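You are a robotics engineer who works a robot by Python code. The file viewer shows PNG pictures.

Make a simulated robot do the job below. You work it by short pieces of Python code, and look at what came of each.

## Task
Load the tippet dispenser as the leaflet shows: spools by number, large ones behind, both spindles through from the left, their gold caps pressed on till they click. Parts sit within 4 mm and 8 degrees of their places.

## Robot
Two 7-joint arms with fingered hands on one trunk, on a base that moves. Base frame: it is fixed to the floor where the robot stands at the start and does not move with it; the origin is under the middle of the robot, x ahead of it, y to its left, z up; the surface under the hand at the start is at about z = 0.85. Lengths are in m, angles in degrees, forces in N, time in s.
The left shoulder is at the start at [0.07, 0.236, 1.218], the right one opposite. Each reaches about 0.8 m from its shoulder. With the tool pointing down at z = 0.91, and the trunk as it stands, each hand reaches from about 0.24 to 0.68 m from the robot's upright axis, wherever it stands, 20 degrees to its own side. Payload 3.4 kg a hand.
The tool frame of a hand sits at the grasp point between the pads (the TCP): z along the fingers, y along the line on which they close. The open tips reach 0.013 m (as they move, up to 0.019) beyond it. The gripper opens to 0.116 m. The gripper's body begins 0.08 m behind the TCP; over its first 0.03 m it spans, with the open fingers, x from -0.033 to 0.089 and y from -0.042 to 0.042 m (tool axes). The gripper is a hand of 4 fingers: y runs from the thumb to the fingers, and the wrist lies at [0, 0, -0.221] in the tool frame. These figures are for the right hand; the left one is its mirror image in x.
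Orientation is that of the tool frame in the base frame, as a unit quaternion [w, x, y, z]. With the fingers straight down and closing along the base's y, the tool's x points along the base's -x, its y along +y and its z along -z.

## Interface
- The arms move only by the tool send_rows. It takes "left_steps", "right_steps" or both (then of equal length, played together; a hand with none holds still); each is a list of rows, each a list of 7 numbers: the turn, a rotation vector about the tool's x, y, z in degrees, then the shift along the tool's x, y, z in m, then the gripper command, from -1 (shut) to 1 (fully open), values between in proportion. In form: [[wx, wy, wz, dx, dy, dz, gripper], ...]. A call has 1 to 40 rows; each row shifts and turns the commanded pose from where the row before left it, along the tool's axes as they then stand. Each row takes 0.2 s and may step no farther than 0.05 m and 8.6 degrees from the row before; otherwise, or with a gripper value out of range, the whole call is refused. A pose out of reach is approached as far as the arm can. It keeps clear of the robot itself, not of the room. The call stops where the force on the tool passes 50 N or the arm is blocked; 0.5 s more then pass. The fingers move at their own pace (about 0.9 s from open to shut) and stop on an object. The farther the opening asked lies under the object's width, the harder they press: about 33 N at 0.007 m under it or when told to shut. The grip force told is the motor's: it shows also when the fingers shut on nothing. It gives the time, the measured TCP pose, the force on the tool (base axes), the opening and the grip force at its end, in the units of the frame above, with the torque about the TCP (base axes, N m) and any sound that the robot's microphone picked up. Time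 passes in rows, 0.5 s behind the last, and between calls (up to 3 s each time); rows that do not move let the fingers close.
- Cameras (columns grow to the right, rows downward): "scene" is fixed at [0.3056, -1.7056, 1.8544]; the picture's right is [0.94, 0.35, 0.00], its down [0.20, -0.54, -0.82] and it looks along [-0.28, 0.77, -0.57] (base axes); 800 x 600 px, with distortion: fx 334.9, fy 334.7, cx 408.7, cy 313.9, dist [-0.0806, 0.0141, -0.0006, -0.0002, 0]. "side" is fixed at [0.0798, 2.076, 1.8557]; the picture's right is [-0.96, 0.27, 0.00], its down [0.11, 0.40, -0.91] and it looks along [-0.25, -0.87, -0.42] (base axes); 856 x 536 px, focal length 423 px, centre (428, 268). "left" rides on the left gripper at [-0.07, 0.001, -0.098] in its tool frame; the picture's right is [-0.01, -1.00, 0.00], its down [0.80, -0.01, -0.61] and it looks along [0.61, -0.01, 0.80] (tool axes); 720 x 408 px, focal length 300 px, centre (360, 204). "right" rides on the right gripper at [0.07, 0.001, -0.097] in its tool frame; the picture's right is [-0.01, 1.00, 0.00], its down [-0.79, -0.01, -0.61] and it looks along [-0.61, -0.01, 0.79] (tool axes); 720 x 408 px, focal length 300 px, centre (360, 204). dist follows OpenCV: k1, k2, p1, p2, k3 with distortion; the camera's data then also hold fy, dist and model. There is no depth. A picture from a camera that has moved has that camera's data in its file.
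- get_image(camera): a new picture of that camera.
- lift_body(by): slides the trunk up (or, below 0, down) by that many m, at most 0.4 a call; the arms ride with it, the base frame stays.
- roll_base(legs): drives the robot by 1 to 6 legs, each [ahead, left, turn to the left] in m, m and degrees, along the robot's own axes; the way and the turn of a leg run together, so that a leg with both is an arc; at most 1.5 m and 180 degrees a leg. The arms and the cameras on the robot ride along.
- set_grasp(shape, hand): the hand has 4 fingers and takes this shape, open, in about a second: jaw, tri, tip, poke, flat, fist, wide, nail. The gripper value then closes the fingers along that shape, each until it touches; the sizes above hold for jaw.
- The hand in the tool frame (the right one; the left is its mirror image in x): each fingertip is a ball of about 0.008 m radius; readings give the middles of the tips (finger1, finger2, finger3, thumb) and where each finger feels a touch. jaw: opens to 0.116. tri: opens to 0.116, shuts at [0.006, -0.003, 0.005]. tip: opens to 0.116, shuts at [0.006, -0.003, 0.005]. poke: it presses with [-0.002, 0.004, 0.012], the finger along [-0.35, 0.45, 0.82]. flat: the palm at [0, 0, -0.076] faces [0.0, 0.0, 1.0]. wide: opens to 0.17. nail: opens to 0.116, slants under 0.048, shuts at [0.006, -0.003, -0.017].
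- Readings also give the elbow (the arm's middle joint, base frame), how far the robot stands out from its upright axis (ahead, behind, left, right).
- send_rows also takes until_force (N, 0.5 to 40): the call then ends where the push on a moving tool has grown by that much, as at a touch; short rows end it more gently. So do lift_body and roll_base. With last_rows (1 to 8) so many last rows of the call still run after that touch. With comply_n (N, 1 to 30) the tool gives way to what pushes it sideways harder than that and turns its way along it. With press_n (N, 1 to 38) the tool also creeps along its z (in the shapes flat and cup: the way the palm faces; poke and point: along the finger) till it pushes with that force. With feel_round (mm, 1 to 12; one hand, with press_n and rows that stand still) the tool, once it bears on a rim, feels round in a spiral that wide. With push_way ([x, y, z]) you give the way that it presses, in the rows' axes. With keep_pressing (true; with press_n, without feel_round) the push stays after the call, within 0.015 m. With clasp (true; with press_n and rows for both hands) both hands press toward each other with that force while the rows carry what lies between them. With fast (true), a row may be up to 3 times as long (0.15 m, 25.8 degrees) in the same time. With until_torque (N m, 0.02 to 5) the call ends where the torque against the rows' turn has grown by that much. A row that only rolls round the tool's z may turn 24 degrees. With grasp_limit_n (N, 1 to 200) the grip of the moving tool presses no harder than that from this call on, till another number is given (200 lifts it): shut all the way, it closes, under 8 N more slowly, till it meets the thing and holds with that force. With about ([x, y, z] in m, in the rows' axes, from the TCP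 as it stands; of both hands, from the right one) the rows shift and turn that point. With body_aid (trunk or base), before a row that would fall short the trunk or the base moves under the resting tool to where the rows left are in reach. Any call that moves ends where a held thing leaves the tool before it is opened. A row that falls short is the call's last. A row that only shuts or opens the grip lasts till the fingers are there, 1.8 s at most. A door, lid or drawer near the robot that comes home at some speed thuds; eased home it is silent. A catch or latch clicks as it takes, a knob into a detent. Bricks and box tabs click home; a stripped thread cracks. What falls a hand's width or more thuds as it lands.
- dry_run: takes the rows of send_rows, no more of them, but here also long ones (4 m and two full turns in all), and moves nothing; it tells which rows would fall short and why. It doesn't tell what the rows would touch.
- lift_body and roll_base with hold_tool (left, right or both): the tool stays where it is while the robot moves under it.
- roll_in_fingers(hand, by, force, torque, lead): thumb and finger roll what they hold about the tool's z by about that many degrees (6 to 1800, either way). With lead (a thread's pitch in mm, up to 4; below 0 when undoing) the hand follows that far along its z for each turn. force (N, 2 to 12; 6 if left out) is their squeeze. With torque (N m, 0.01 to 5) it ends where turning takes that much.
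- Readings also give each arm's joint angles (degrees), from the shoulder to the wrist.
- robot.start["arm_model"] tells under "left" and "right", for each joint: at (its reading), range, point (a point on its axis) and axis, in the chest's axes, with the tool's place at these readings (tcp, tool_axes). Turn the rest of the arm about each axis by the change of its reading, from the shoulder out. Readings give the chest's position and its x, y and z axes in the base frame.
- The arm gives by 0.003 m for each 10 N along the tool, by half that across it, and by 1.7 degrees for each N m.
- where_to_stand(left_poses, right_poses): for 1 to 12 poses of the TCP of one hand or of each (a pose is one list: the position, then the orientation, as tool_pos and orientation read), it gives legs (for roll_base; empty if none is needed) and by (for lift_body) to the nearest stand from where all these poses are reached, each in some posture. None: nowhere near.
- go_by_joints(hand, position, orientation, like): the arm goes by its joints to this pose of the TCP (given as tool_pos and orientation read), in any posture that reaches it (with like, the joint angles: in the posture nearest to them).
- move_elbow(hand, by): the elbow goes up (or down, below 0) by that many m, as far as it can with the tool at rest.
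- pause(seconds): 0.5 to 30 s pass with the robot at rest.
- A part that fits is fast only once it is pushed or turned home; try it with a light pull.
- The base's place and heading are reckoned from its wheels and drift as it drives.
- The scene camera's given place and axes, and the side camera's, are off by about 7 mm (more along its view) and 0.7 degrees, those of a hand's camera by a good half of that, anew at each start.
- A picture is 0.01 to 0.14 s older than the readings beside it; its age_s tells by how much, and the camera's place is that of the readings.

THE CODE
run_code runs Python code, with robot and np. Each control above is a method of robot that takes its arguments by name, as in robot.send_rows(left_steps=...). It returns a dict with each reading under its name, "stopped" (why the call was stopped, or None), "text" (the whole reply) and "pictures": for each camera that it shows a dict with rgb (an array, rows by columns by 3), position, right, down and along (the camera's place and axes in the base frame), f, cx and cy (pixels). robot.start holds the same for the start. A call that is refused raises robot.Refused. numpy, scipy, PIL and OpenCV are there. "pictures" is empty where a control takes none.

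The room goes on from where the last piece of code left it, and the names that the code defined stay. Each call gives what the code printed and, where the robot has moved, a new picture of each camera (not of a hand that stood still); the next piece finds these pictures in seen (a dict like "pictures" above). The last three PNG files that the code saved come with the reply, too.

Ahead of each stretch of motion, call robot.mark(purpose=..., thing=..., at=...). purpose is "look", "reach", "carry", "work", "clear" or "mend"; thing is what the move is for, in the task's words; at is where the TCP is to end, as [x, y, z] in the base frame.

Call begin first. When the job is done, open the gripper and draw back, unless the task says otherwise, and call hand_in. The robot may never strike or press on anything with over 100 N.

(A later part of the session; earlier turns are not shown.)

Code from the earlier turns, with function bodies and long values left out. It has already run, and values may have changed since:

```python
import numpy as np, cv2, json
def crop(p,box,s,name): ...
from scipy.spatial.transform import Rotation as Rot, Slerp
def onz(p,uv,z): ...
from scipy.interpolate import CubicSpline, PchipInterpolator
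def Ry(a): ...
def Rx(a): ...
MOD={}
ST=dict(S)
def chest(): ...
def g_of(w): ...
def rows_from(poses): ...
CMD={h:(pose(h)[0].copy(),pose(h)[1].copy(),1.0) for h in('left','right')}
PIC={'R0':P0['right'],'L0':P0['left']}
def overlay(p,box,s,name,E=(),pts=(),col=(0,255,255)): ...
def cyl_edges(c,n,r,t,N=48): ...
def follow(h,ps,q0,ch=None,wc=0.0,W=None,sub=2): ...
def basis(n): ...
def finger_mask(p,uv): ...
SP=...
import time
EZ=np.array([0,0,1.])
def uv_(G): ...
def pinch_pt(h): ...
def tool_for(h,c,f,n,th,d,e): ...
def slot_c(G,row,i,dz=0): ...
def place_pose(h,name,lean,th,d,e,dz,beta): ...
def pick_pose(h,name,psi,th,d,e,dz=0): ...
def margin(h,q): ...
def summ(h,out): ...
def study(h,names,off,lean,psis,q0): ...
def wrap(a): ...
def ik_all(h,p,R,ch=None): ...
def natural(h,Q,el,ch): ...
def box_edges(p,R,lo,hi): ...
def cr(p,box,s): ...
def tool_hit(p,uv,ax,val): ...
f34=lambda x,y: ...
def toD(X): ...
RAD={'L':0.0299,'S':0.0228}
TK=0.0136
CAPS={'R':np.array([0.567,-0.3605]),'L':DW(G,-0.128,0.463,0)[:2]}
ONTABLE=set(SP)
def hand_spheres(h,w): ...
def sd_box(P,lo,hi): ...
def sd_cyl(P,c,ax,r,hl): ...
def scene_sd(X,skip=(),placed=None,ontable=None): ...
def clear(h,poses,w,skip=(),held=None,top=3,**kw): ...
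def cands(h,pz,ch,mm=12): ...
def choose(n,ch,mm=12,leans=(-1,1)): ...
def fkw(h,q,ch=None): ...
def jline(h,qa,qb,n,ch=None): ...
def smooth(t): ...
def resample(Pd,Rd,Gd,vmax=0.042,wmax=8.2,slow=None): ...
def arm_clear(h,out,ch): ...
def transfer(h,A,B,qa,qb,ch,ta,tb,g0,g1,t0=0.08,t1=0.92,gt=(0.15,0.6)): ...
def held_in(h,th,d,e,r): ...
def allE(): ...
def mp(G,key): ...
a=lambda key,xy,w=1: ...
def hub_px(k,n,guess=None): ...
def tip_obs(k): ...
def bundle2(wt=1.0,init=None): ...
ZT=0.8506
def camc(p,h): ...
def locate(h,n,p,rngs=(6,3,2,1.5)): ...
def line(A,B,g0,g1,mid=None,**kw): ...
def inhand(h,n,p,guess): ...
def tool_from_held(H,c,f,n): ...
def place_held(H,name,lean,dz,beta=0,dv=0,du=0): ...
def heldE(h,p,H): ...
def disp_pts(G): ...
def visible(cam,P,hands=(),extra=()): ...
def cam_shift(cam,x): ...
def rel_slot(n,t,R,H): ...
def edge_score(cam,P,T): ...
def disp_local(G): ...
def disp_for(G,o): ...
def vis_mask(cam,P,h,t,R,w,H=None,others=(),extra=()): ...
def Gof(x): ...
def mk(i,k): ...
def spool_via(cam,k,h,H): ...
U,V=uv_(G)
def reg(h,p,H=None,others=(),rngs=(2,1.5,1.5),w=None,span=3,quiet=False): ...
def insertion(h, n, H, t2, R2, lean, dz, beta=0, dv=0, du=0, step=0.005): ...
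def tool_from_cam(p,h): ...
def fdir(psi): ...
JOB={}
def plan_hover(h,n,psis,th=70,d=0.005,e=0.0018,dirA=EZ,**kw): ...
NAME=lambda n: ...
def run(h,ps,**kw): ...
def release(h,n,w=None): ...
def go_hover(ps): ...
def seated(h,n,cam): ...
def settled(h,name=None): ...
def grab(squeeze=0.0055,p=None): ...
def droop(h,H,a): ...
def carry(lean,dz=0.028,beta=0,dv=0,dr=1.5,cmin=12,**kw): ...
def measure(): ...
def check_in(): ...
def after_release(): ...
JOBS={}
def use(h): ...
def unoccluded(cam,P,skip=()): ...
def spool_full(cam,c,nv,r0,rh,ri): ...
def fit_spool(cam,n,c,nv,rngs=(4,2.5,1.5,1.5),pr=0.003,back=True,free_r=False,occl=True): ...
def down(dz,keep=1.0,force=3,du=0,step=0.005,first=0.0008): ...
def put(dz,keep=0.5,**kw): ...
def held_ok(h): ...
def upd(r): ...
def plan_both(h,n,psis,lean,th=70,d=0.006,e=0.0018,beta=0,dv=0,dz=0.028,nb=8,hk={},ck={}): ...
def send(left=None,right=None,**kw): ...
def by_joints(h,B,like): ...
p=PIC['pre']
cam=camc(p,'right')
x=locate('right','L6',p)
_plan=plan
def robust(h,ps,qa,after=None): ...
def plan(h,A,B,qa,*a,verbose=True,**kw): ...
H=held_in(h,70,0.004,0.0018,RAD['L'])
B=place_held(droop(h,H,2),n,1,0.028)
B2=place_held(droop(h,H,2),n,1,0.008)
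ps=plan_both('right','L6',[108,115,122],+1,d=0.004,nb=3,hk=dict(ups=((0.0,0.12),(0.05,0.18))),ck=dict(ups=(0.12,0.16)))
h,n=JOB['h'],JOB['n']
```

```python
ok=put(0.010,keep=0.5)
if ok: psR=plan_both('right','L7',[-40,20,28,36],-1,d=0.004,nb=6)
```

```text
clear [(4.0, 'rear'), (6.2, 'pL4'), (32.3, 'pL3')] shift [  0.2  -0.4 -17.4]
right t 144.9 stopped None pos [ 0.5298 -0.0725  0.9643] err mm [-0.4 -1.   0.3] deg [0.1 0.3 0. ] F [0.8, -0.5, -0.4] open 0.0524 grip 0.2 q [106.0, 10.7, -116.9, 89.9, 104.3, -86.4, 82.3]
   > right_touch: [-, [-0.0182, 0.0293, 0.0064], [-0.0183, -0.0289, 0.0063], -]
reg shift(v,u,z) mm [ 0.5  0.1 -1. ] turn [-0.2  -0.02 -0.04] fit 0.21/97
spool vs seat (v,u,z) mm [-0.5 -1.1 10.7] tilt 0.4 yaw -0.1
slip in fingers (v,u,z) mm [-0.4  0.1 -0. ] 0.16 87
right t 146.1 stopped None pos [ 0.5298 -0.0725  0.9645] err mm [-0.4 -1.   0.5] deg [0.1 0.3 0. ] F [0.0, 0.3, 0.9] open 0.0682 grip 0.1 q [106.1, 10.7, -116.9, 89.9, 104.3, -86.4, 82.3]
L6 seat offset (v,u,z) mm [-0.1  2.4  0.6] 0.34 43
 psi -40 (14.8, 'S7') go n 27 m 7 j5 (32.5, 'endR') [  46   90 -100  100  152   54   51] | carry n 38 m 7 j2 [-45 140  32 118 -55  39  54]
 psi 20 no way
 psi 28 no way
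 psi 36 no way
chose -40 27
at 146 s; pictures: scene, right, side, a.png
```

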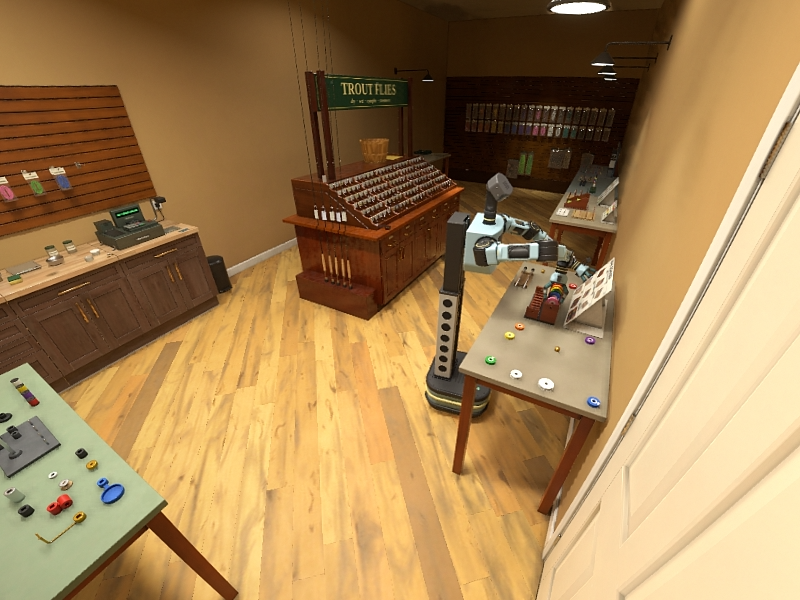

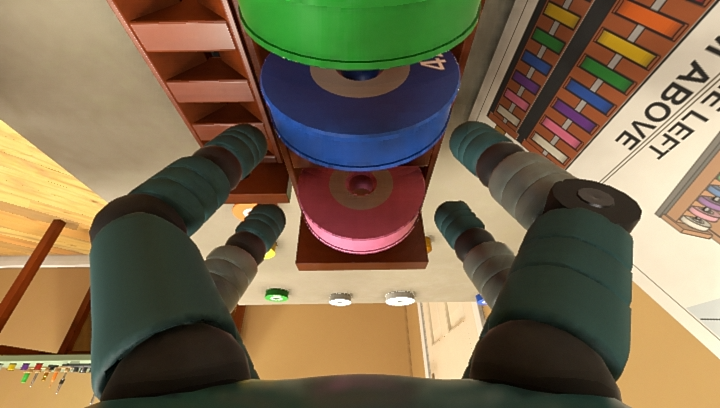

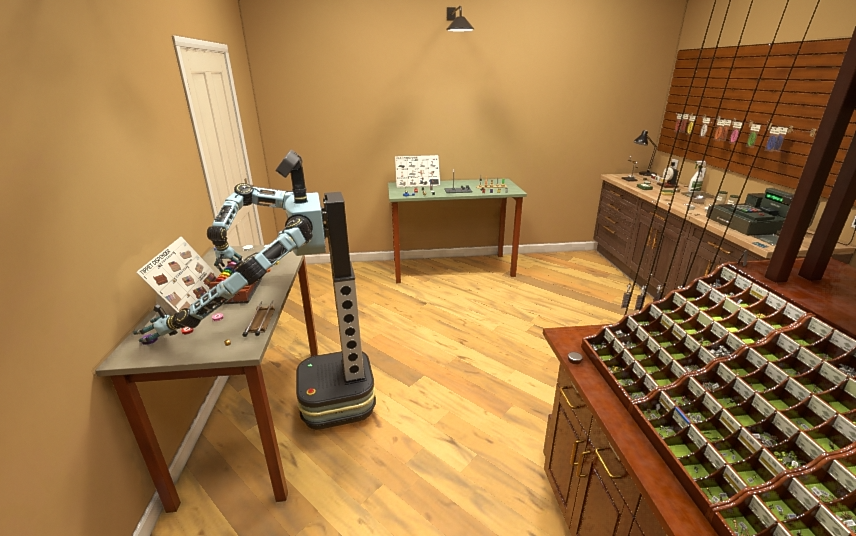

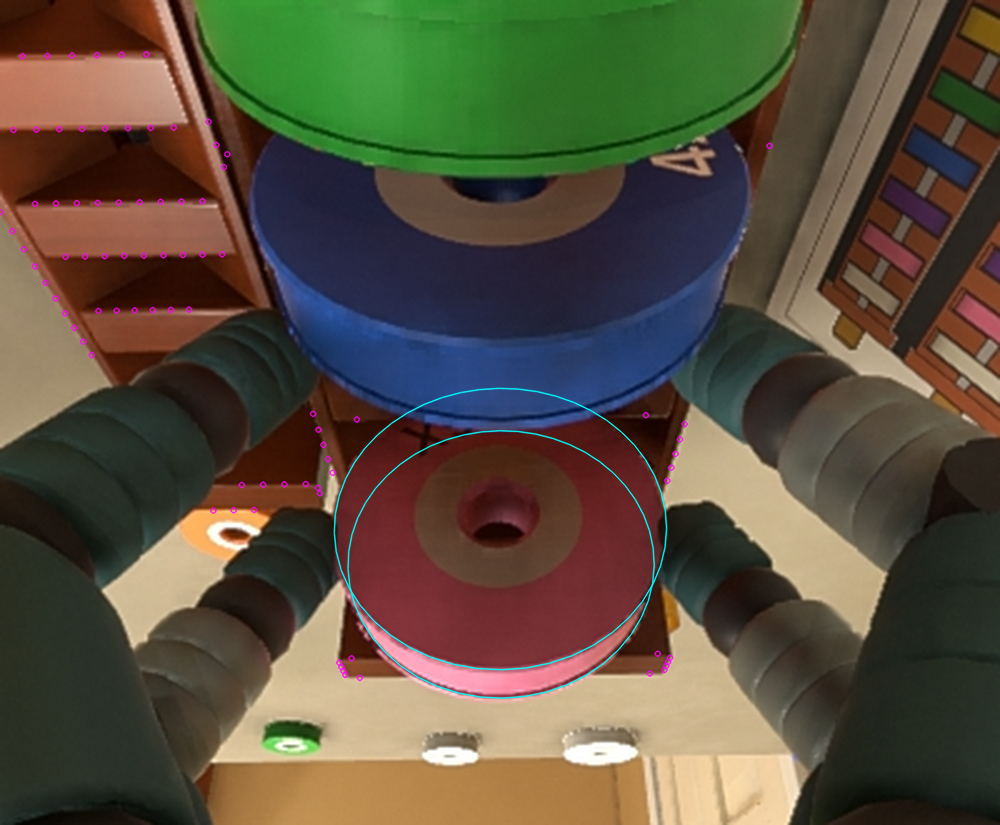

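```python
h='right'; n='L7'; H=held_in(h,70,0.004,0.0018,RAD['L']); B=place_held(droop(h,H,1),n,-1,0.028); B2=place_held(droop(h,H,1),n,-1,0.008)
p,R,g=CMD[h]; M=(p+[-0.01,-0.05,0.11],R); psM=line(CMD[h],M,g,g_of(0.072),mid=p+[0,0,0.08]); qm=follow(h,psM,ST['right_joint angles'],wc=0.05)[-1][0]; print(qm,clear(h,psM,0.07))
for psi in(22,30):
    pk=pick_pose(h,n,psi,70,0.004,0.0018); print('psi',psi,clear(h,[pk],0.072,skip=(n,),top=2)); hov=(pk[0]+[0,0,0.06]-0.012*fdir(psi),pk[1])
    Q,el=ik_all(h,*hov); m=margin(h,Q).min(1); sel=[q for q,mm in zip(Q,m) if mm>12 and q[5]>0 and q[6]>0 and q[0]>20 and q[2]<-50]
    for q in sel[::max(1,len(sel)//4)]:
        jl=jline(h,qm,q,24); P=np.array([x[0] for x in jl]); d=P[-1]-P[0]; t=np.clip((P-P[0])@d/(d@d),0,1); dev=np.linalg.norm(P-P[0]-t[:,None]*d,axis=1).max()
        qk=follow(h,line(hov,pk,0,0),q,wc=0.05)[-1][0]; print(' ',np.round(q),'dev %.2f'%dev,clear(h,jl,0.072,top=2),np.round(qk))
        rr=plan(h,pk,B,qk,0,0,0.053,skip=(n,),held=H,after=B2,nb=3,cmin=12,ups=(0.10,0.14,0.18))
```

```text
[ 117.6602   23.3806 -110.893    98.8642  109.7902  -97.0634   78.1287] [(6.2, 'rear'), (7.1, 'pL6'), (11.1, 'pL4')]
psi 22 [(6.1, 'table'), (15.2, 'S7')]
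  [  79.   92. -130.   58.   32.   61.  143.] dev 0.27 [(-11.5, 'leaflet'), (-6.5, 'wall')] [  55.   77. -126.   43.   53.   69.  136.]
   n 33 m 23 j3 rob (np.float64(0.0), 21, 14, 17) (-0.0, 'table') (25.9, 'endR') up 0.14 [ 86  60 -91 118 -86  69  66]
   n 33 m 22 j6 rob (np.float64(0.0), 21, 13, 16) (-0.0, 'table') (25.7, 'endR') up 0.14 [ 87  60 -92 118 -86  69  66]
psi 30 [(6.1, 'table'), (16.8, 'S7')]
  [  70.   81. -133.   41.   38.   77.  144.] dev 0.29 [(-26.9, 'wall'), (-15.8, 'leaflet')] [  39.   62. -120.   11.   55.   86.  147.]
  [  62.   82. -120.   41.   34.   76.  145.] dev 0.29 [(-26.8, 'wall'), (-19.6, 'leaflet')] [  38.   62. -114.   11.   50.   85.  147.]
  [  51.   83. -106.   41.   30.   76.  146.] dev 0.29 [(-25.4, 'wall'), (-19.9, 'leaflet')] [  36.   62. -104.   11.   41.   85.  148.]
  [ 39.  83. -90.  41.  26.  75. 147.] dev 0.30 [(-23.0, 'wall'), (-18.6, 'leaflet')] [ 34.  62. -91.  11.  30.  84. 148.]
  [ 27.  83. -75.  41.  22.  74. 148.] dev 0.30 [(-20.5, 'wall'), (-17.3, 'leaflet')] [ 31.  62. -76.  11.  18.  84. 149.]
at 146 s; pictures: none, as the robot has not moved
```

```python
def jdev(jl):
    P=np.array([x[0] for x in jl]); d=P[-1]-P[0]; t=np.clip((P-P[0])@d/(d@d),0,1); return np.linalg.norm(P-P[0]-t[:,None]*d,axis=1).max(),np.linalg.norm(np.diff(P,axis=0),axis=1).sum(),P[:,2].min()
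psi=22; pk=pick_pose(h,n,psi,70,0.004,0.0018); hov=(pk[0]+[0,0,0.06]-0.012*fdir(psi),pk[1])
Q,el=ik_all(h,*hov); m=margin(h,Q).min(1); sel=[q for q,mm in zip(Q,m) if mm>12 and q[5]>0 and q[6]>0]; print(np.round(sel))
q0=np.array(ST['right_joint angles']); res=[]
for x in(0.42,0.50):
  for y in(-0.3,-0.42,-0.55):
    for z in(1.05,1.12):
      for rx in(0,-30,-60):
        for ry in(0,-30):
          M=(np.array([x,y,z]),Ry(ry)@Rx(rx)@R); Qm,em=ik_all(h,*M)
          if not len(Qm): continue
          ps=transfer(h,CMD[h],M,q0,Qm[np.linalg.norm(Qm-q0,axis=1).argmin()],chest(),EZ*0.14,U*0.05,g,g_of(0.072)); o=follow(h,ps,q0,wc=0.05); u=summ(h,o)
          if u['err']>0.001 or u['m']<8 or u['dq']>15: continue
          for q in sel[:2]:
              jl=jline(h,o[-1][0],q,16); dv,ln,zm=jdev(jl)
              if dv<0.17: res.append((ln+np.linalg.norm(M[0]-p),x,y,z,rx,ry,o[-1][0],q,dv,zm,ps,jl))
res.sort(key=lambda r:r[0])
for r in res[:8]: print('%.2f'%r[0],r[1:6],np.round(r[6]),np.round(r[7]),'dev %.2f zmin %.3f'%r[8:10],len(r[10]),clear(h,r[10][3:],0.072,top=1),clear(h,r[11],0.072,top=2))
```

```text
[[  83.   46.  134.   58.  126.  102.  135.]
 [ -52.   79.   18.   58.    9.   58.  153.]
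 [ -49.   77.   18.   58.    4.   58.  155.]
 [ -46.   75.   19.   58.   -1.   58.  157.]
 [ -44.   73.   20.   58.   -5.   58.  160.]
 [ -51.   99.  -18.   58.   53.   68.  135.]
 [ -46.   97.  -19.   58.   49.   66.  137.]
 [ -39.   95.  -23.   58.   44.   65.  138.]
 [ -25.   93.  -33.   58.   40.   64.  140.]
 [  14.   92.  -69.   58.   36.   62.  141.]
 [  79.   92. -130.   58.   32.   61.  143.]]
0.88 (0.5, -0.55, 1.05, -30, -30) [ 120.   97. -126.  125.   30.  -95.   53.] [-52.  79.  18.  58.   9.  58. 153.] dev 0.17 zmin 0.936 17 [(33.0, 'pL6')] [(42.6, 'L7'), (55.6, 'table')]
at 146 s; pictures: none, as the robot has not moved
```

```python
def jspline(h,qs,A,B,g0,g1,n=70):
    qs=np.array(qs); s=np.r_[0,np.cumsum(np.linalg.norm(np.diff(qs,axis=0),axis=1)**0.7)]; f=PchipInterpolator(s/s[-1],qs); t=np.linspace(0,1,n); ch=chest()
    F=[fkw(h,q,ch) for q in f(t)]; Pd=np.array([x[0] for x in F]); Rd=Rot.from_matrix(np.array([x[1] for x in F]))
    Pd+=np.outer(1-t,A[0]-Pd[0])+np.outer(t,B[0]-Pd[-1])
    ea=(Rot.from_matrix(A[1])*Rd[0].inv()).as_rotvec(); eb=(Rot.from_matrix(B[1])*Rd[-1].inv()).as_rotvec()
    Rd=Rot.from_rotvec(np.outer(1-t,ea)+np.outer(t,eb))*Rd
    return resample(Pd,Rd.as_matrix(),g0+(g1-g0)*np.clip(t*3,0,1))
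rng=np.random.default_rng(1); psi=27; pk=pick_pose(h,n,psi,70,0.004,0.0018); hov=(pk[0]+[0,0,0.028]-0.006*fdir(psi),pk[1])
Q,el=ik_all(h,*hov); qb=Q[np.linalg.norm(Q-[60,80,-115,45,32,70,145],axis=1).argmin()]; print(qb)
up=(p+[0,-0.01,0.07],R); q1=follow(h,line(CMD[h],up,0,0),q0,wc=0.05)[-1][0]
res=[]; t0=time.time()
while time.time()-t0<40:
    qa_=rng.uniform([60,45,-125,95,60,-95,70],[115,80,-85,135,120,-40,120]); qm_=rng.uniform([45,60,-120,70,30,-10,90],[90,82,-85,120,100,30,145])
    ps=jspline(h,[q0,q1,qa_,qm_,qb],CMD[h],hov,g,g_of(0.072))
    if len(ps)>36: continue
    c=clear(h,ps[4:-3],0.072,top=1)[0]
    if c[0]<28: continue
    o=follow(h,ps+[pk],q0,wc=0.05); u=summ(h,o)
    if u['err']<0.001 and o[-1][0][5]>0 and o[-1][0][0]>20 and o[-1][0][6]>0: res.append((len(ps)+max(0,u['dq']-12)*0.5+max(0,15-u['m'])*0.5,ps,c,u,o))
res.sort(key=lambda r:r[0]); print(len(res))
for r in res[:6]: print(len(r[1]),r[2],'m %.0f j%d dq %.0f'%(r[3]['m'],r[3]['j'],r[3]['dq']),np.round(r[4][-1][0]),np.round(robust(h,r[1],q0,pk),3),'j2max %.0f'%max(o[0][1] for o in r[4]),robot.dry_run(right_steps=rows_from(r[1]))['text'][:90])
```

```text
[  52.7506   78.8045 -116.7627   40.066    41.3197   73.775   141.214 ]
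0
at 146 s; pictures: none, as the robot has not moved
```

```python
cnt=0
for k in range(12):
    qa_=rng.uniform([60,45,-125,95,60,-95,70],[115,80,-85,135,120,-40,120]); qm_=rng.uniform([45,60,-120,70,30,-10,90],[90,82,-85,120,100,30,145])
    ps=jspline(h,[q0,q1,qa_,qm_,qb],CMD[h],hov,g,g_of(0.072)); o=follow(h,ps+[pk],q0,wc=0.05); u=summ(h,o)
    print(len(ps),clear(h,ps[4:-3],0.072,top=1),'err %.3f m %.0f j%d'%(u['err'],u['m'],u['j']),np.round(o[-1][0]),np.round(fkw(h,qm_)[0],2))
```

```text
43 [(-43.5, 'table')] err 0.000 m 23 j6 [  42.   70. -110.   28.   45.   77.  142.] [ 0.53 -0.07  0.89]
34 [(-15.1, 'pL6')] err 0.000 m 17 j4 [  43.   70. -112.   28.   46.   77.  142.] [ 0.62 -0.23  0.91]
39 [(-79.7, 'table')] err 0.000 m 21 j3 [  39.   71. -105.   28.   42.   77.  143.] [ 0.49 -0.49  0.7 ]
51 [(-10.9, 'endR')] err 0.000 m 23 j6 [  44.   70. -114.   28.   47.   78.  142.] [ 0.69 -0.12  1.13]
33 [(18.9, 'wall')] err 0.000 m 17 j4 [  44.   70. -116.   28.   48.   78.  142.] [ 0.73 -0.5   1.08]
42 [(-56.0, 'table')] err 0.000 m 23 j6 [ 35.  71. -95.  28.  36.  76. 144.] [ 0.58 -0.17  0.9 ]
42 [(22.3, 'L7')] err 0.000 m 23 j6 [  41.   71. -108.   28.   44.   77.  142.] [ 0.72 -0.27  1.18]
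37 [(-59.9, 'table')] err 0.000 m 21 j4 [ 33.  71. -92.  28.  34.  76. 144.] [ 0.51 -0.22  0.76]
46 [(-44.0, 'rear')] err 0.000 m 20 j3 [ 32.  71. -89.  28.  32.  75. 144.] [ 0.56 -0.02  1.05]
39 [(-56.9, 'table')] err 0.000 m 12 j4 [  44.   70. -115.   28.   48.   78.  142.] [ 0.53 -0.63  0.79]
42 [(-55.0, 'table')] err 0.000 m 19 j4 [  44.   70. -115.   28.   48.   78.  142.] [ 0.6  -0.29  0.84]
44 [(-57.2, 'table')] err 0.000 m 22 j6 [  39.   71. -103.   28.   41.   77.  143.] [ 0.44 -0.09  0.83]
at 146 s; pictures: none, as the robot has not moved
```

```python
def opt_path(h,A,B,qs,free,w,g0,g1,after=None,want=38,secs=25,held=None,skip=(),ends=(4,3),seed=0,j2max=82):
    rng=np.random.default_rng(seed); qs=np.array(qs,float); lo,hi=MOD[h]['rng'].T; lo=lo+15; hi=hi-15; hi[1]=j2max
    def cost(qs):
        ps=jspline(h,qs,A,B,g0,g1,n=40); c=clear(h,ps[ends[0]:-ends[1]],w,skip,held,1)[0][0]; P=np.array([x[0] for x in ps])
        return len(ps)+12*np.linalg.norm(np.diff(P,axis=0),axis=1).sum()+0.6*max(0,want-c)+60*np.linalg.norm(np.diff(P,2,axis=0),axis=1).sum()*0.2
    cb=cost(qs); sg=10; t0=time.time()
    while time.time()-t0<secs:
        q=qs.copy(); i=rng.choice(free); q[i]=np.clip(q[i]+rng.normal(0,sg*rng.choice([0.3,1]),7)*(rng.random(7)<0.5),lo,hi); c=cost(q)
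        if c<cb: cb,qs=c,q
    ps=jspline(h,qs,A,B,g0,g1); o=follow(h,ps+([after] if after is not None else []),qs[0],wc=0.05); u=summ(h,o)
    print(len(ps)-1,'rows',clear(h,ps[ends[0]:-ends[1]],w,skip,held,2),clear(h,ps,w,skip,held,1),'arm %.3f'%arm_clear(h,o[::2],chest()),'err %.3f m %.0f j%d dq %.0f'%(u['err'],u['m'],u['j'],u['dq']),np.round(o[-1][0]),'rob',np.round(robust(h,ps,qs[0],after),3),'j2max %.0f'%max(x[0][1] for x in o))
    print(robot.dry_run(**{h+'_steps':rows_from(ps)[:40]})['text'][:120]); return ps,qs
psR,qs=opt_path(h,CMD[h],hov,[q0,q1,[90,60,-105,110,90,-70,95],[70,76,-110,90,60,0,120],qb],[2,3],0.072,g,g_of(0.072),after=pk)
print(np.round(qs)); print(np.array([x[0] for x in psR[::3]]))
```

```text
24 rows [(28.2, 'L7'), (28.7, 'endR')] [(6.7, 'rear')] arm 0.054 err 0.000 m 21 j3 dq 14 [  47.   70. -122.   28.   53.   79.  141.] rob [ 0.001  4.112 14.57  35.741] j2max 82
every row is in reach
right fingertips at the last pose, as now bent (base frame): [[0.54, -0.651, 0.923], [0.529, -0.65
[[ 106.   11. -117.   90.  104.  -86.   82.]
 [ 112.   15. -112.   92.  108.  -94.   80.]
 [ 101.   64. -108.  102.   93.  -58.   79.]
 [  78.   82. -125.   77.   69.   37.  108.]
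 [  53.   79. -117.   40.   41.   74.  141.]]
[[ 0.5302 -0.0715  0.964 ]
 [ 0.54   -0.0973  1.0335]
 [ 0.585  -0.1752  1.0123]
 [ 0.6276 -0.2552  0.9864]
 [ 0.6757 -0.3268  0.9596]
 [ 0.6849 -0.4348  0.9373]
 [ 0.6252 -0.54    0.9331]
 [ 0.5362 -0.603   0.9168]
 [ 0.5117 -0.6177  0.9068]]
at 146 s; pictures: scene, side
```

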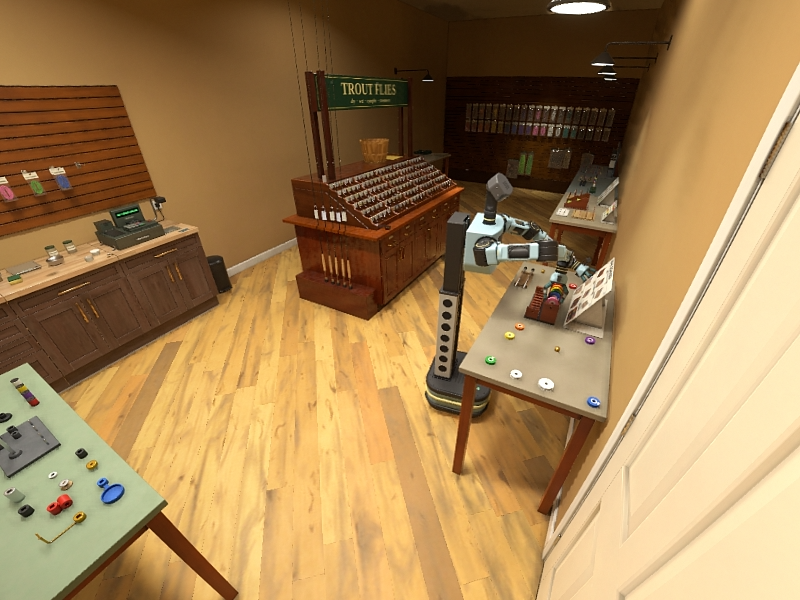

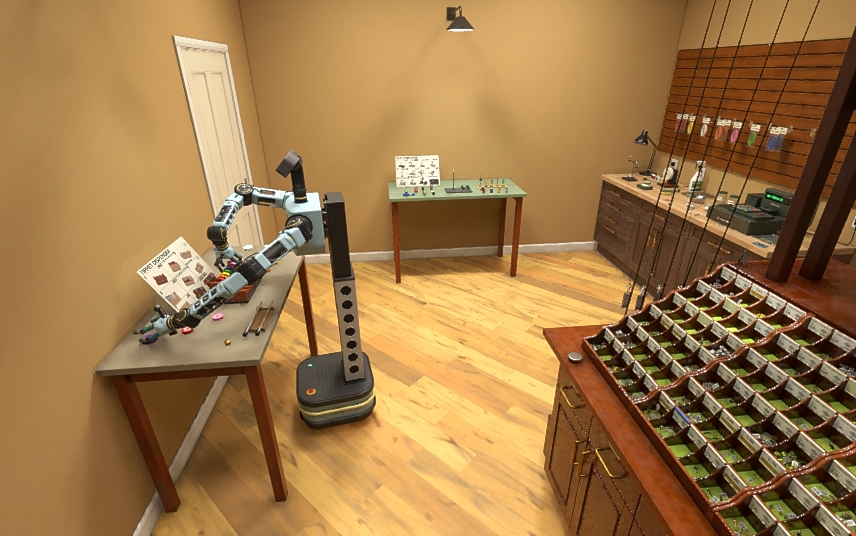

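```python
N=len(psR)-1; ps=[(p_+[0,0,0.025*np.sin(np.pi*np.clip((i-1)/(N-2),0,1))],R_,g_) for i,(p_,R_,g_) in enumerate(psR)]
print(clear(h,ps[4:-3],0.072),np.round(robust(h,ps,q0,pk),3),max(np.linalg.norm(r_[3:6]) for r_ in rows_from(ps)))
JOB.clear(); JOB.update(h='right',n='L7',psi=psi,th=70,d=0.004,e=0.0015,pk=pk); go_hover(ps); JOBS['right']=dict(JOB)
```

```text
[(35.2, 'L7'), (42.3, 'pL6'), (43.5, 'leaflet')] [ 0.     2.    30.291 40.914] 0.04155481856299793
right t 151.9 stopped None pos [ 0.5108 -0.6172  0.9047] err mm [-0.9  0.5 -2.1] deg [ 0.   0.1 -0. ] F [0.1, 0.2, 0.3] open 0.072 grip 0.1 q [57.3, 80.5, -120.8, 43.1, 41.0, 72.7, 140.4]
locate L7 [ 0.5177 -0.6119  0.8642  0.0151] was [ 0.519 -0.614] 0.1 51
at 152 s; pictures: scene, right, side, a.png
```

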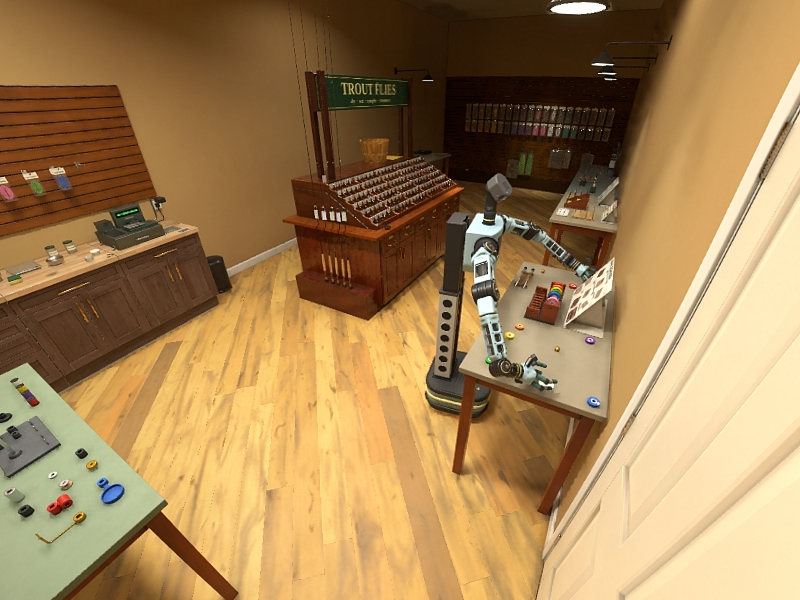

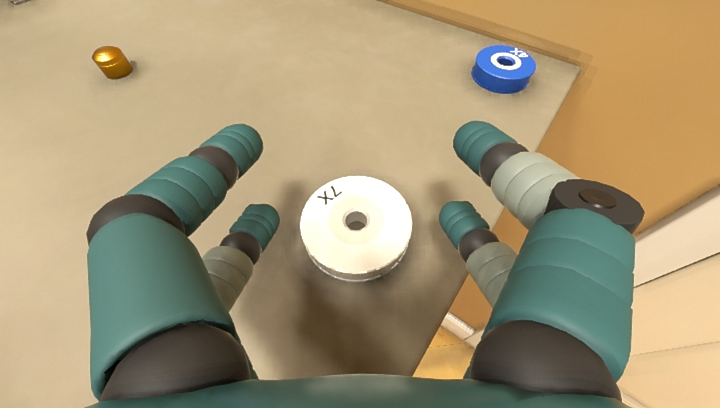

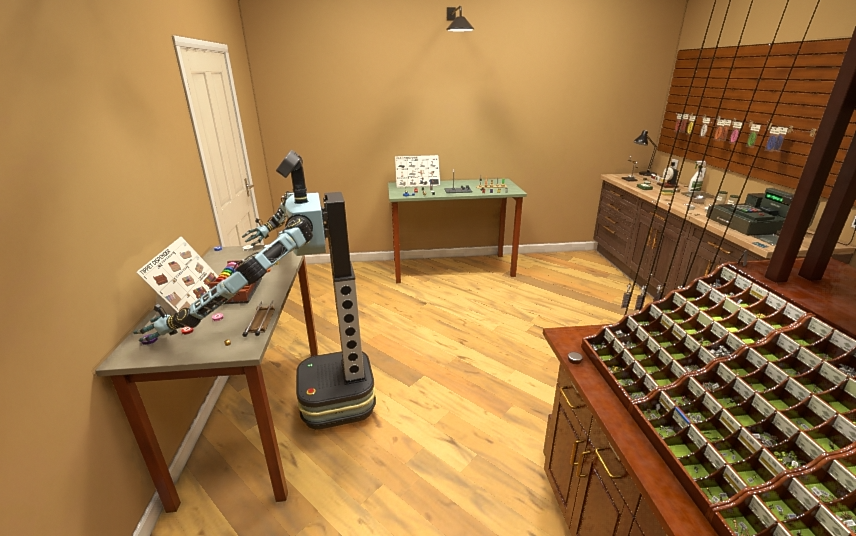

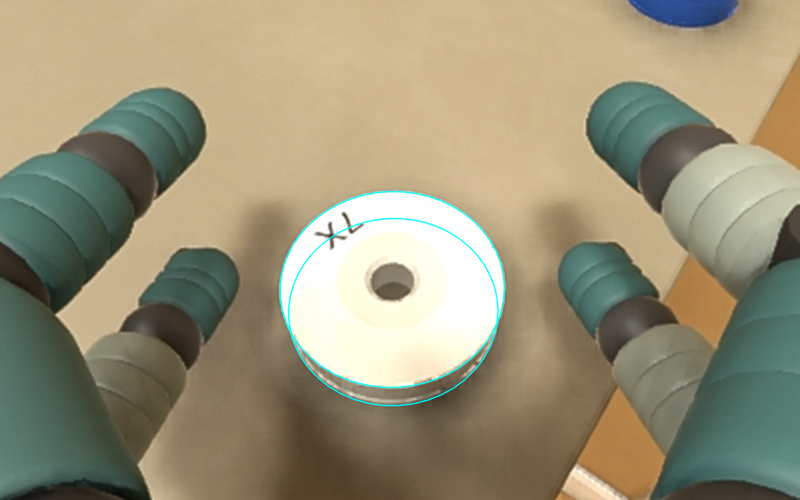

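```python
use('left'); h='left'; n='L5'; JOB['d']=0.005; JOB['e']=0.0015
def subdiv(h,ps,q0,dqmax=9):
    o=follow(h,ps,q0,wc=0.05); out=[ps[0]]
    for i in range(1,len(ps)):
        k=int(np.ceil(np.abs(o[i][0]-o[i-1][0]).max()/dqmax)); k=min(max(k,1),3); fr=Slerp([0,1],Rot.from_matrix(np.array([ps[i-1][1],ps[i][1]])))
        for j in range(1,k+1): out.append((ps[i-1][0]+(ps[i][0]-ps[i-1][0])*j/k,fr(j/k).as_matrix(),ps[i][2]))
    return out
H=held_in(h,70,0.005,0.0015,RAD['L']); pk=pick_pose(h,n,JOB['psi'],70,0.005,0.0015); q=follow(h,[pk],ST['left_joint angles'],wc=0.05)[0][0]
B=place_held(droop(h,H,3),n,1,0.029); B2=place_held(droop(h,H,3),n,1,0.016)
for dA in(-V*0.7+EZ*0.75+U*0.2,-V*0.9+EZ*0.6+U*0.3):
    rr=plan(h,pk,B,q,0,0,0.053,skip=(n,),held=H,after=B2,dirA=dA,ups=((0.22,0.16),(0.28,0.2)),cmin=20,nb=6,ts=((0.08,0.92),(0.0,0.85),(0.2,0.92)))
```

```text
n 22 m 24 j5 rob (np.float64(0.0), 23, 20, 3) (-0.0, 'table') (26.4, 'leaflet') up (0.22, 0.16) [ 78  19 -80  92 -93  81  61]
   n 23 m 22 j4 rob (np.float64(1.1), 22, 21, 8) (-0.0, 'table') (27.2, 'leaflet') up (0.22, 0.16) [ 73  18 -74  92 -98  86  61]
   n 23 m 23 j6 rob (np.float64(0.0), 23, 23, 5) (-0.0, 'table') (28.3, 'pL4') up (0.22, 0.16) [ 74  18 -75  92 -97  85  61]
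   n 23 m 19 j4 rob (np.float64(2.5), 19, 31, 12) (-0.0, 'table') (30.9, 'pL3') up (0.22, 0.16) [ 76  19 -78  92 -95  83  61]
at 152 s; pictures: none, as the robot has not moved
```

```python
def carry(lean,dz=0.028,beta=0,dv=0,dr=1.5,cmin=12,**kw):
    h,n,H=JOB['h'],JOB['n'],JOB['H']; g=CMD[h][2]; Hd=droop(h,H,dr); JOB.update(lean=lean,beta=beta,dv=dv); q=ST[h+'_joint angles']
    B=place_held(Hd,n,lean,dz,beta,dv); B2=place_held(Hd,n,lean,dz-0.015,beta,dv); ONTABLE.discard(n)
    rr=plan(h,CMD[h],B,q,g,g,JOB['w'],skip=(n,),held=H,after=B2,cmin=cmin,**kw)
    for r in rr:
        if r['rob'][0]>3 or r['rob'][3]>45: continue
        ps=subdiv(h,r['ps'],q,11); ps=ps if len(ps)<=41 else r['ps']
        t=robot.dry_run(**{h+'_steps':rows_from(ps)[:40]})['text']
        if 'every row is in reach' in t: break
        print(t[:200])
    else: raise RuntimeError('no plan')
    robot.mark(purpose='carry',thing=NAME(n),at=B2[0].tolist()); r=run(h,ps); assert held_ok(h),'lost'; return measure()
r=grab(squeeze=0.0052); assert held_ok('left')
o=carry(+1,dz=0.029,dr=3,dirA=-V*0.7+EZ*0.75+U*0.2,ups=((0.22,0.16),(0.28,0.2)),cmin=20,nb=6,ts=((0.08,0.92),(0.0,0.85)))
for dz in(0.02,0.018,0.016,0.014): print(dz,clear('left',[place_held(JOB['H'],'L5',1,dz+0.0015)],JOB['w'],('L5',)))
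```

```text
locate L5 [0.8122 0.346  0.8627 0.0152] was [0.8129 0.348 ] 0.12 123
hover true-aim mm [ 0.4 -2.1 -1.4]
left t 154.4 stopped None pos [0.8081 0.3473 0.8763] err mm [-1.  -1.1 -2. ] deg [-0.   0.1  0.1] F [0.1, 0.2, 3.1] open 0.0526 grip 0.0 q [66.0, 38.3, -108.5, 35.3, -141.8, -30.2, -34.8]
   > left_touch: [-, [0.021, 0.0329, 0.0086], [0.021, -0.0322, 0.0084], -]
[[-0.0191, 0.0331, 0.004], [0.0199, 0.0359, 0.0045], [0.0188, -0.0365, 0.0047], [-0.0192, -0.0341, 0.0037]]
in hand: th 70.6 side -0.1 d 4.6 e 0.6 y -0.0 fit 0.14/218
   n 22 m 23 j5 rob (np.float64(0.0), 22, 18, 3) (0.5, 'table') (26.8, 'leaflet') up (0.22, 0.16) [ 81  18 -83  91 -91  79  62]
   n 23 m 23 j5 rob (np.float64(0.4), 22, 19, 5) (0.5, 'table') (27.6, 'leaflet') up (0.22, 0.16) [ 77  18 -80  91 -94  82  61]
left t 160.0 stopped None pos [ 0.5351 -0.0442  0.9816] err mm [-0.3 -0.2 -2.1] deg [ 0.2  0.1 -0.1] F [-0.3, 0.1, -0.4] open 0.0531 grip 0.1 q [83.3, 19.1, -86.4, 91.8, -88.6, 77.0, 62.1]
   > left_touch: [-, [0.0181, 0.029, 0.006], [0.0183, -0.0292, 0.0064], -]
in hand: th 73.0 side -0.1 d 6.2 e 1.4 y -0.3 fit 0.12/177
reg shift(v,u,z) mm [-1.7  0.3  1. ] turn [ 0.02 -0.22 -0.07] fit 0.18/103
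spool vs seat (v,u,z) mm [-0.3 -1.6 25.8] tilt 0.8 yaw -0.0
true-aim (v,u,z) [-0.6 -0.8 -1.5]
0.02 [(0.1, 'pL4'), (9.3, 'pL3'), (18.4, 'rear')]
0.018 [(-0.7, 'pL4'), (8.9, 'pL3'), (16.4, 'rear')]
0.016 [(-1.5, 'pL4'), (8.6, 'pL3'), (14.4, 'rear')]
0.014 [(-2.1, 'pL4'), (8.4, 'pL3'), (12.4, 'rear')]
at 160 s; pictures: scene, left, side, a.png
```

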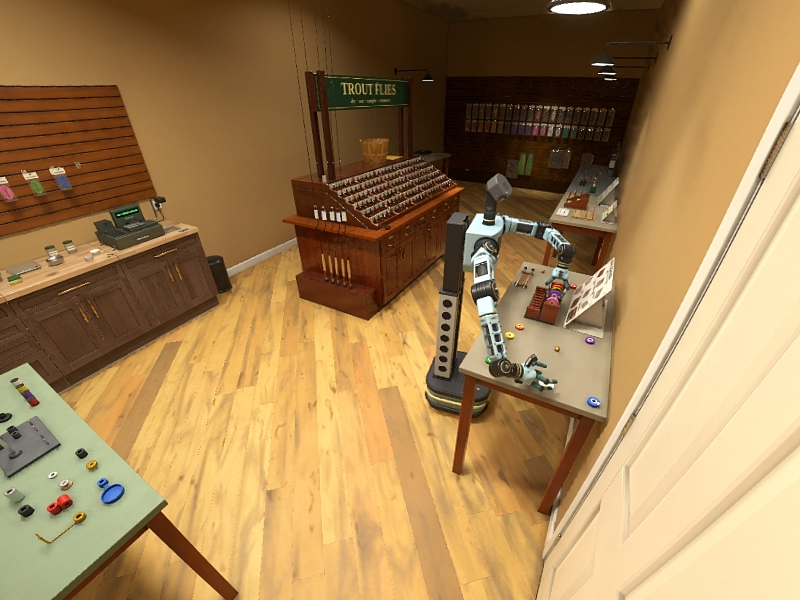

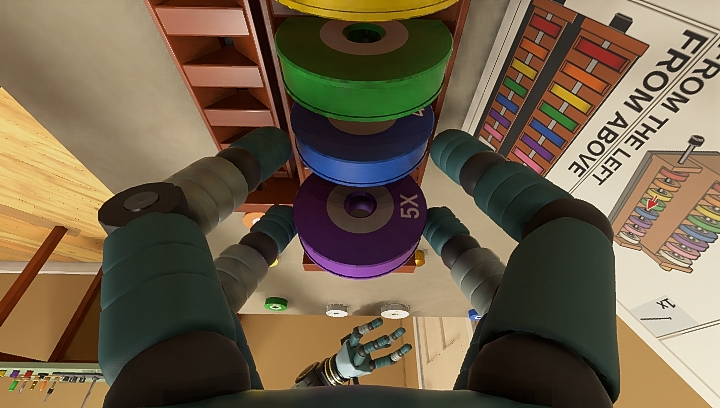

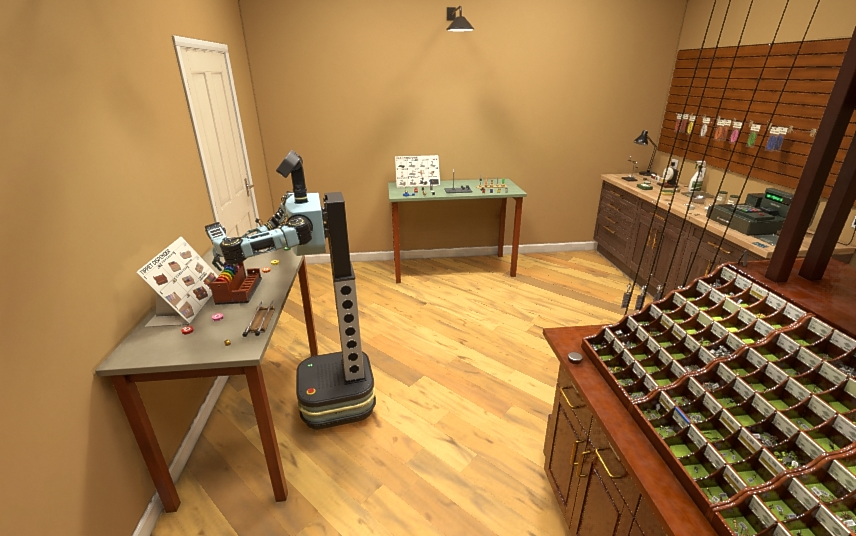

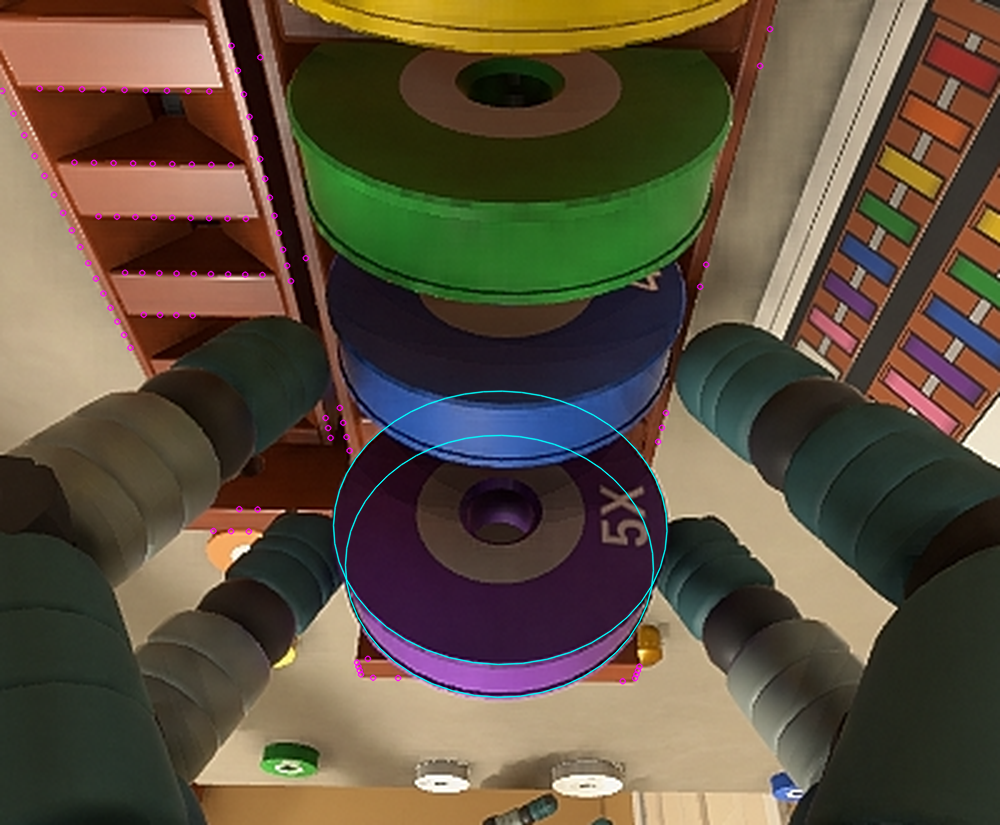

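```python
import inspect
o=measure()
r=down(0.0165,keep=1,step=0.0025)
o,sl=check_in()
```

```text
in hand: th 72.9 side -0.2 d 6.3 e 1.5 y -0.3 fit 0.11/174
reg shift(v,u,z) mm [-1.7  0.3  1. ] turn [ 0.02 -0.23 -0.07] fit 0.18/103
spool vs seat (v,u,z) mm [-0.3 -1.6 25.7] tilt 0.9 yaw 0.1
true-aim (v,u,z) [-0.6 -0.8 -1.5]
clear [(-1.0, 'pL4'), (8.1, 'pL3'), (14.8, 'rear')] shift [ 0.3  1.7 -9.5]
left t 161.5 stopped None pos [ 0.5358 -0.0428  0.9721] err mm [-0.2 -0.4 -2. ] deg [-0.1  0.2 -0.2] F [0.3, 1.4, 0.6] open 0.053 grip 0.2 q [82.0, 20.0, -86.7, 92.0, -89.2, 75.4, 61.3]
   > left_touch: [[-0.0182, 0.0282, 0.0078], [0.0174, 0.0288, 0.0063], [0.018, -0.0289, 0.0061], [-0.0177, -0.0277, 0.0061]]
reg shift(v,u,z) mm [-1.5  2.   0.4] turn [ 0.02  0.1  -0.16] fit 0.17/98
spool vs seat (v,u,z) mm [ 0.4  0.1 16.3] tilt -0.2 yaw 0.2
slip in fingers (v,u,z) mm [-0.   0.2 -0.2] 0.23 88
at 161 s; pictures: scene, left, side, a.png
```

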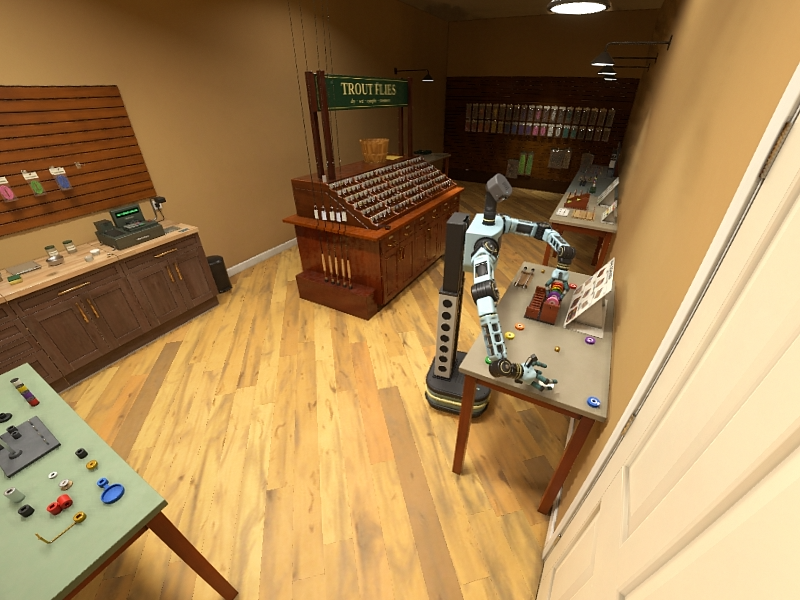

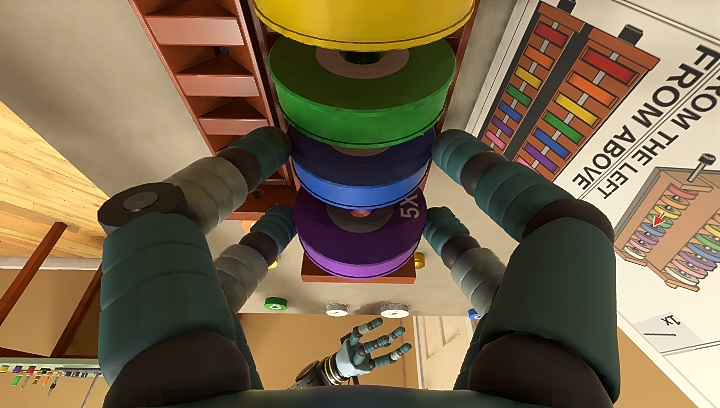

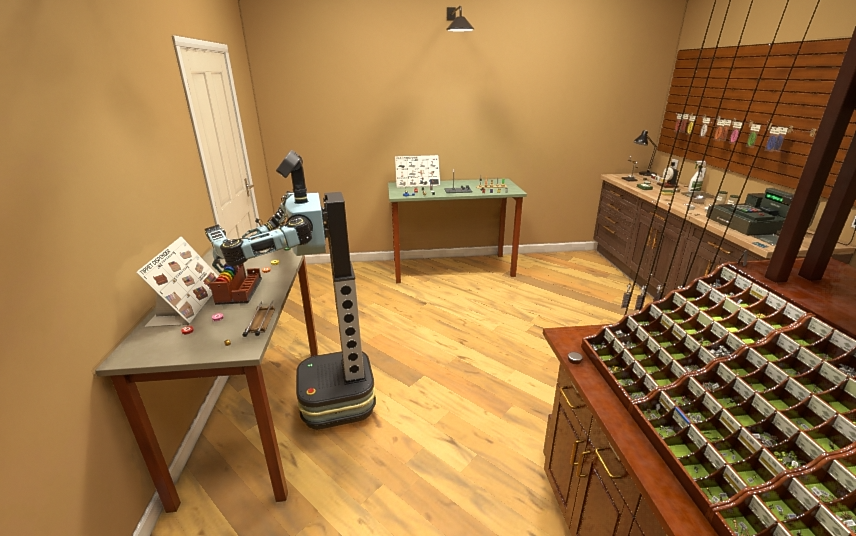

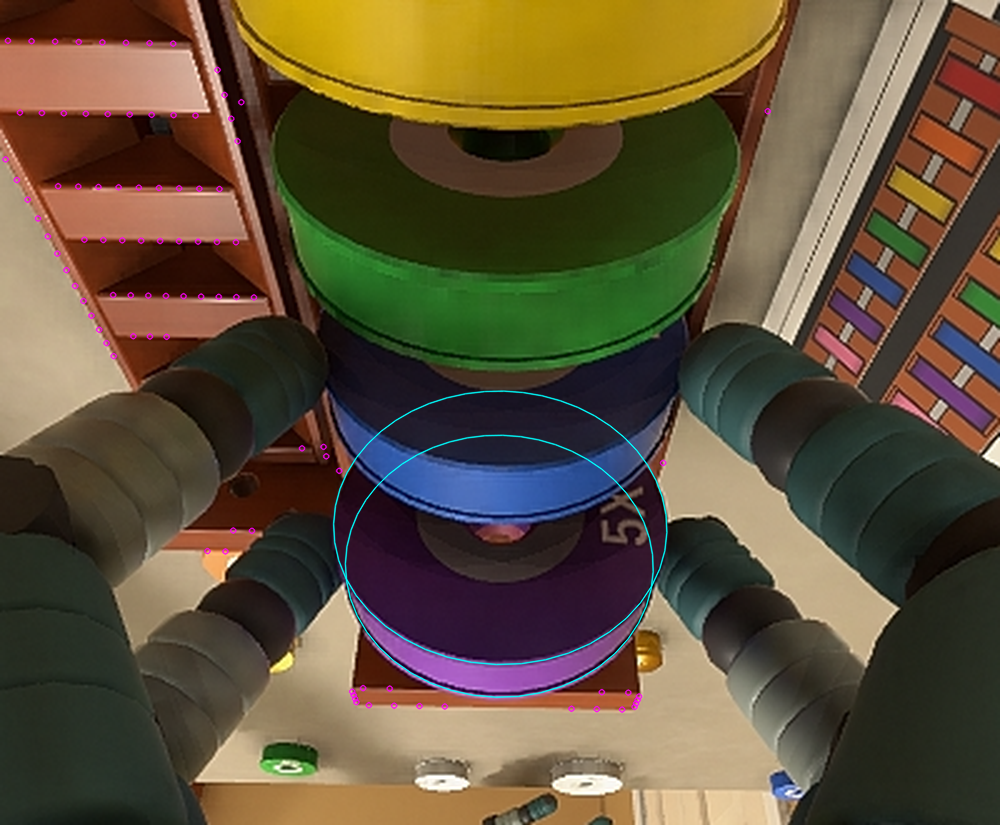

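```python
r=release('left','L5'); after_release()
p=PIC['rel']; crop(p,(160,0,560,330),2.5,'a.png')
```

```text
left t 162.3 stopped None pos [ 0.5357 -0.0429  0.9719] err mm [-0.3 -0.5 -2.2] deg [-0.1  0.2 -0.2] F [0.1, 0.3, -0.3] open 0.0686 grip 0.0 q [82.0, 19.9, -86.7, 92.0, -89.2, 75.4, 61.3]
L5 seat offset (v,u,z) mm [0.9 3.5 0.8] 0.45 39
at 162 s; pictures: scene, left, side, a.png
```

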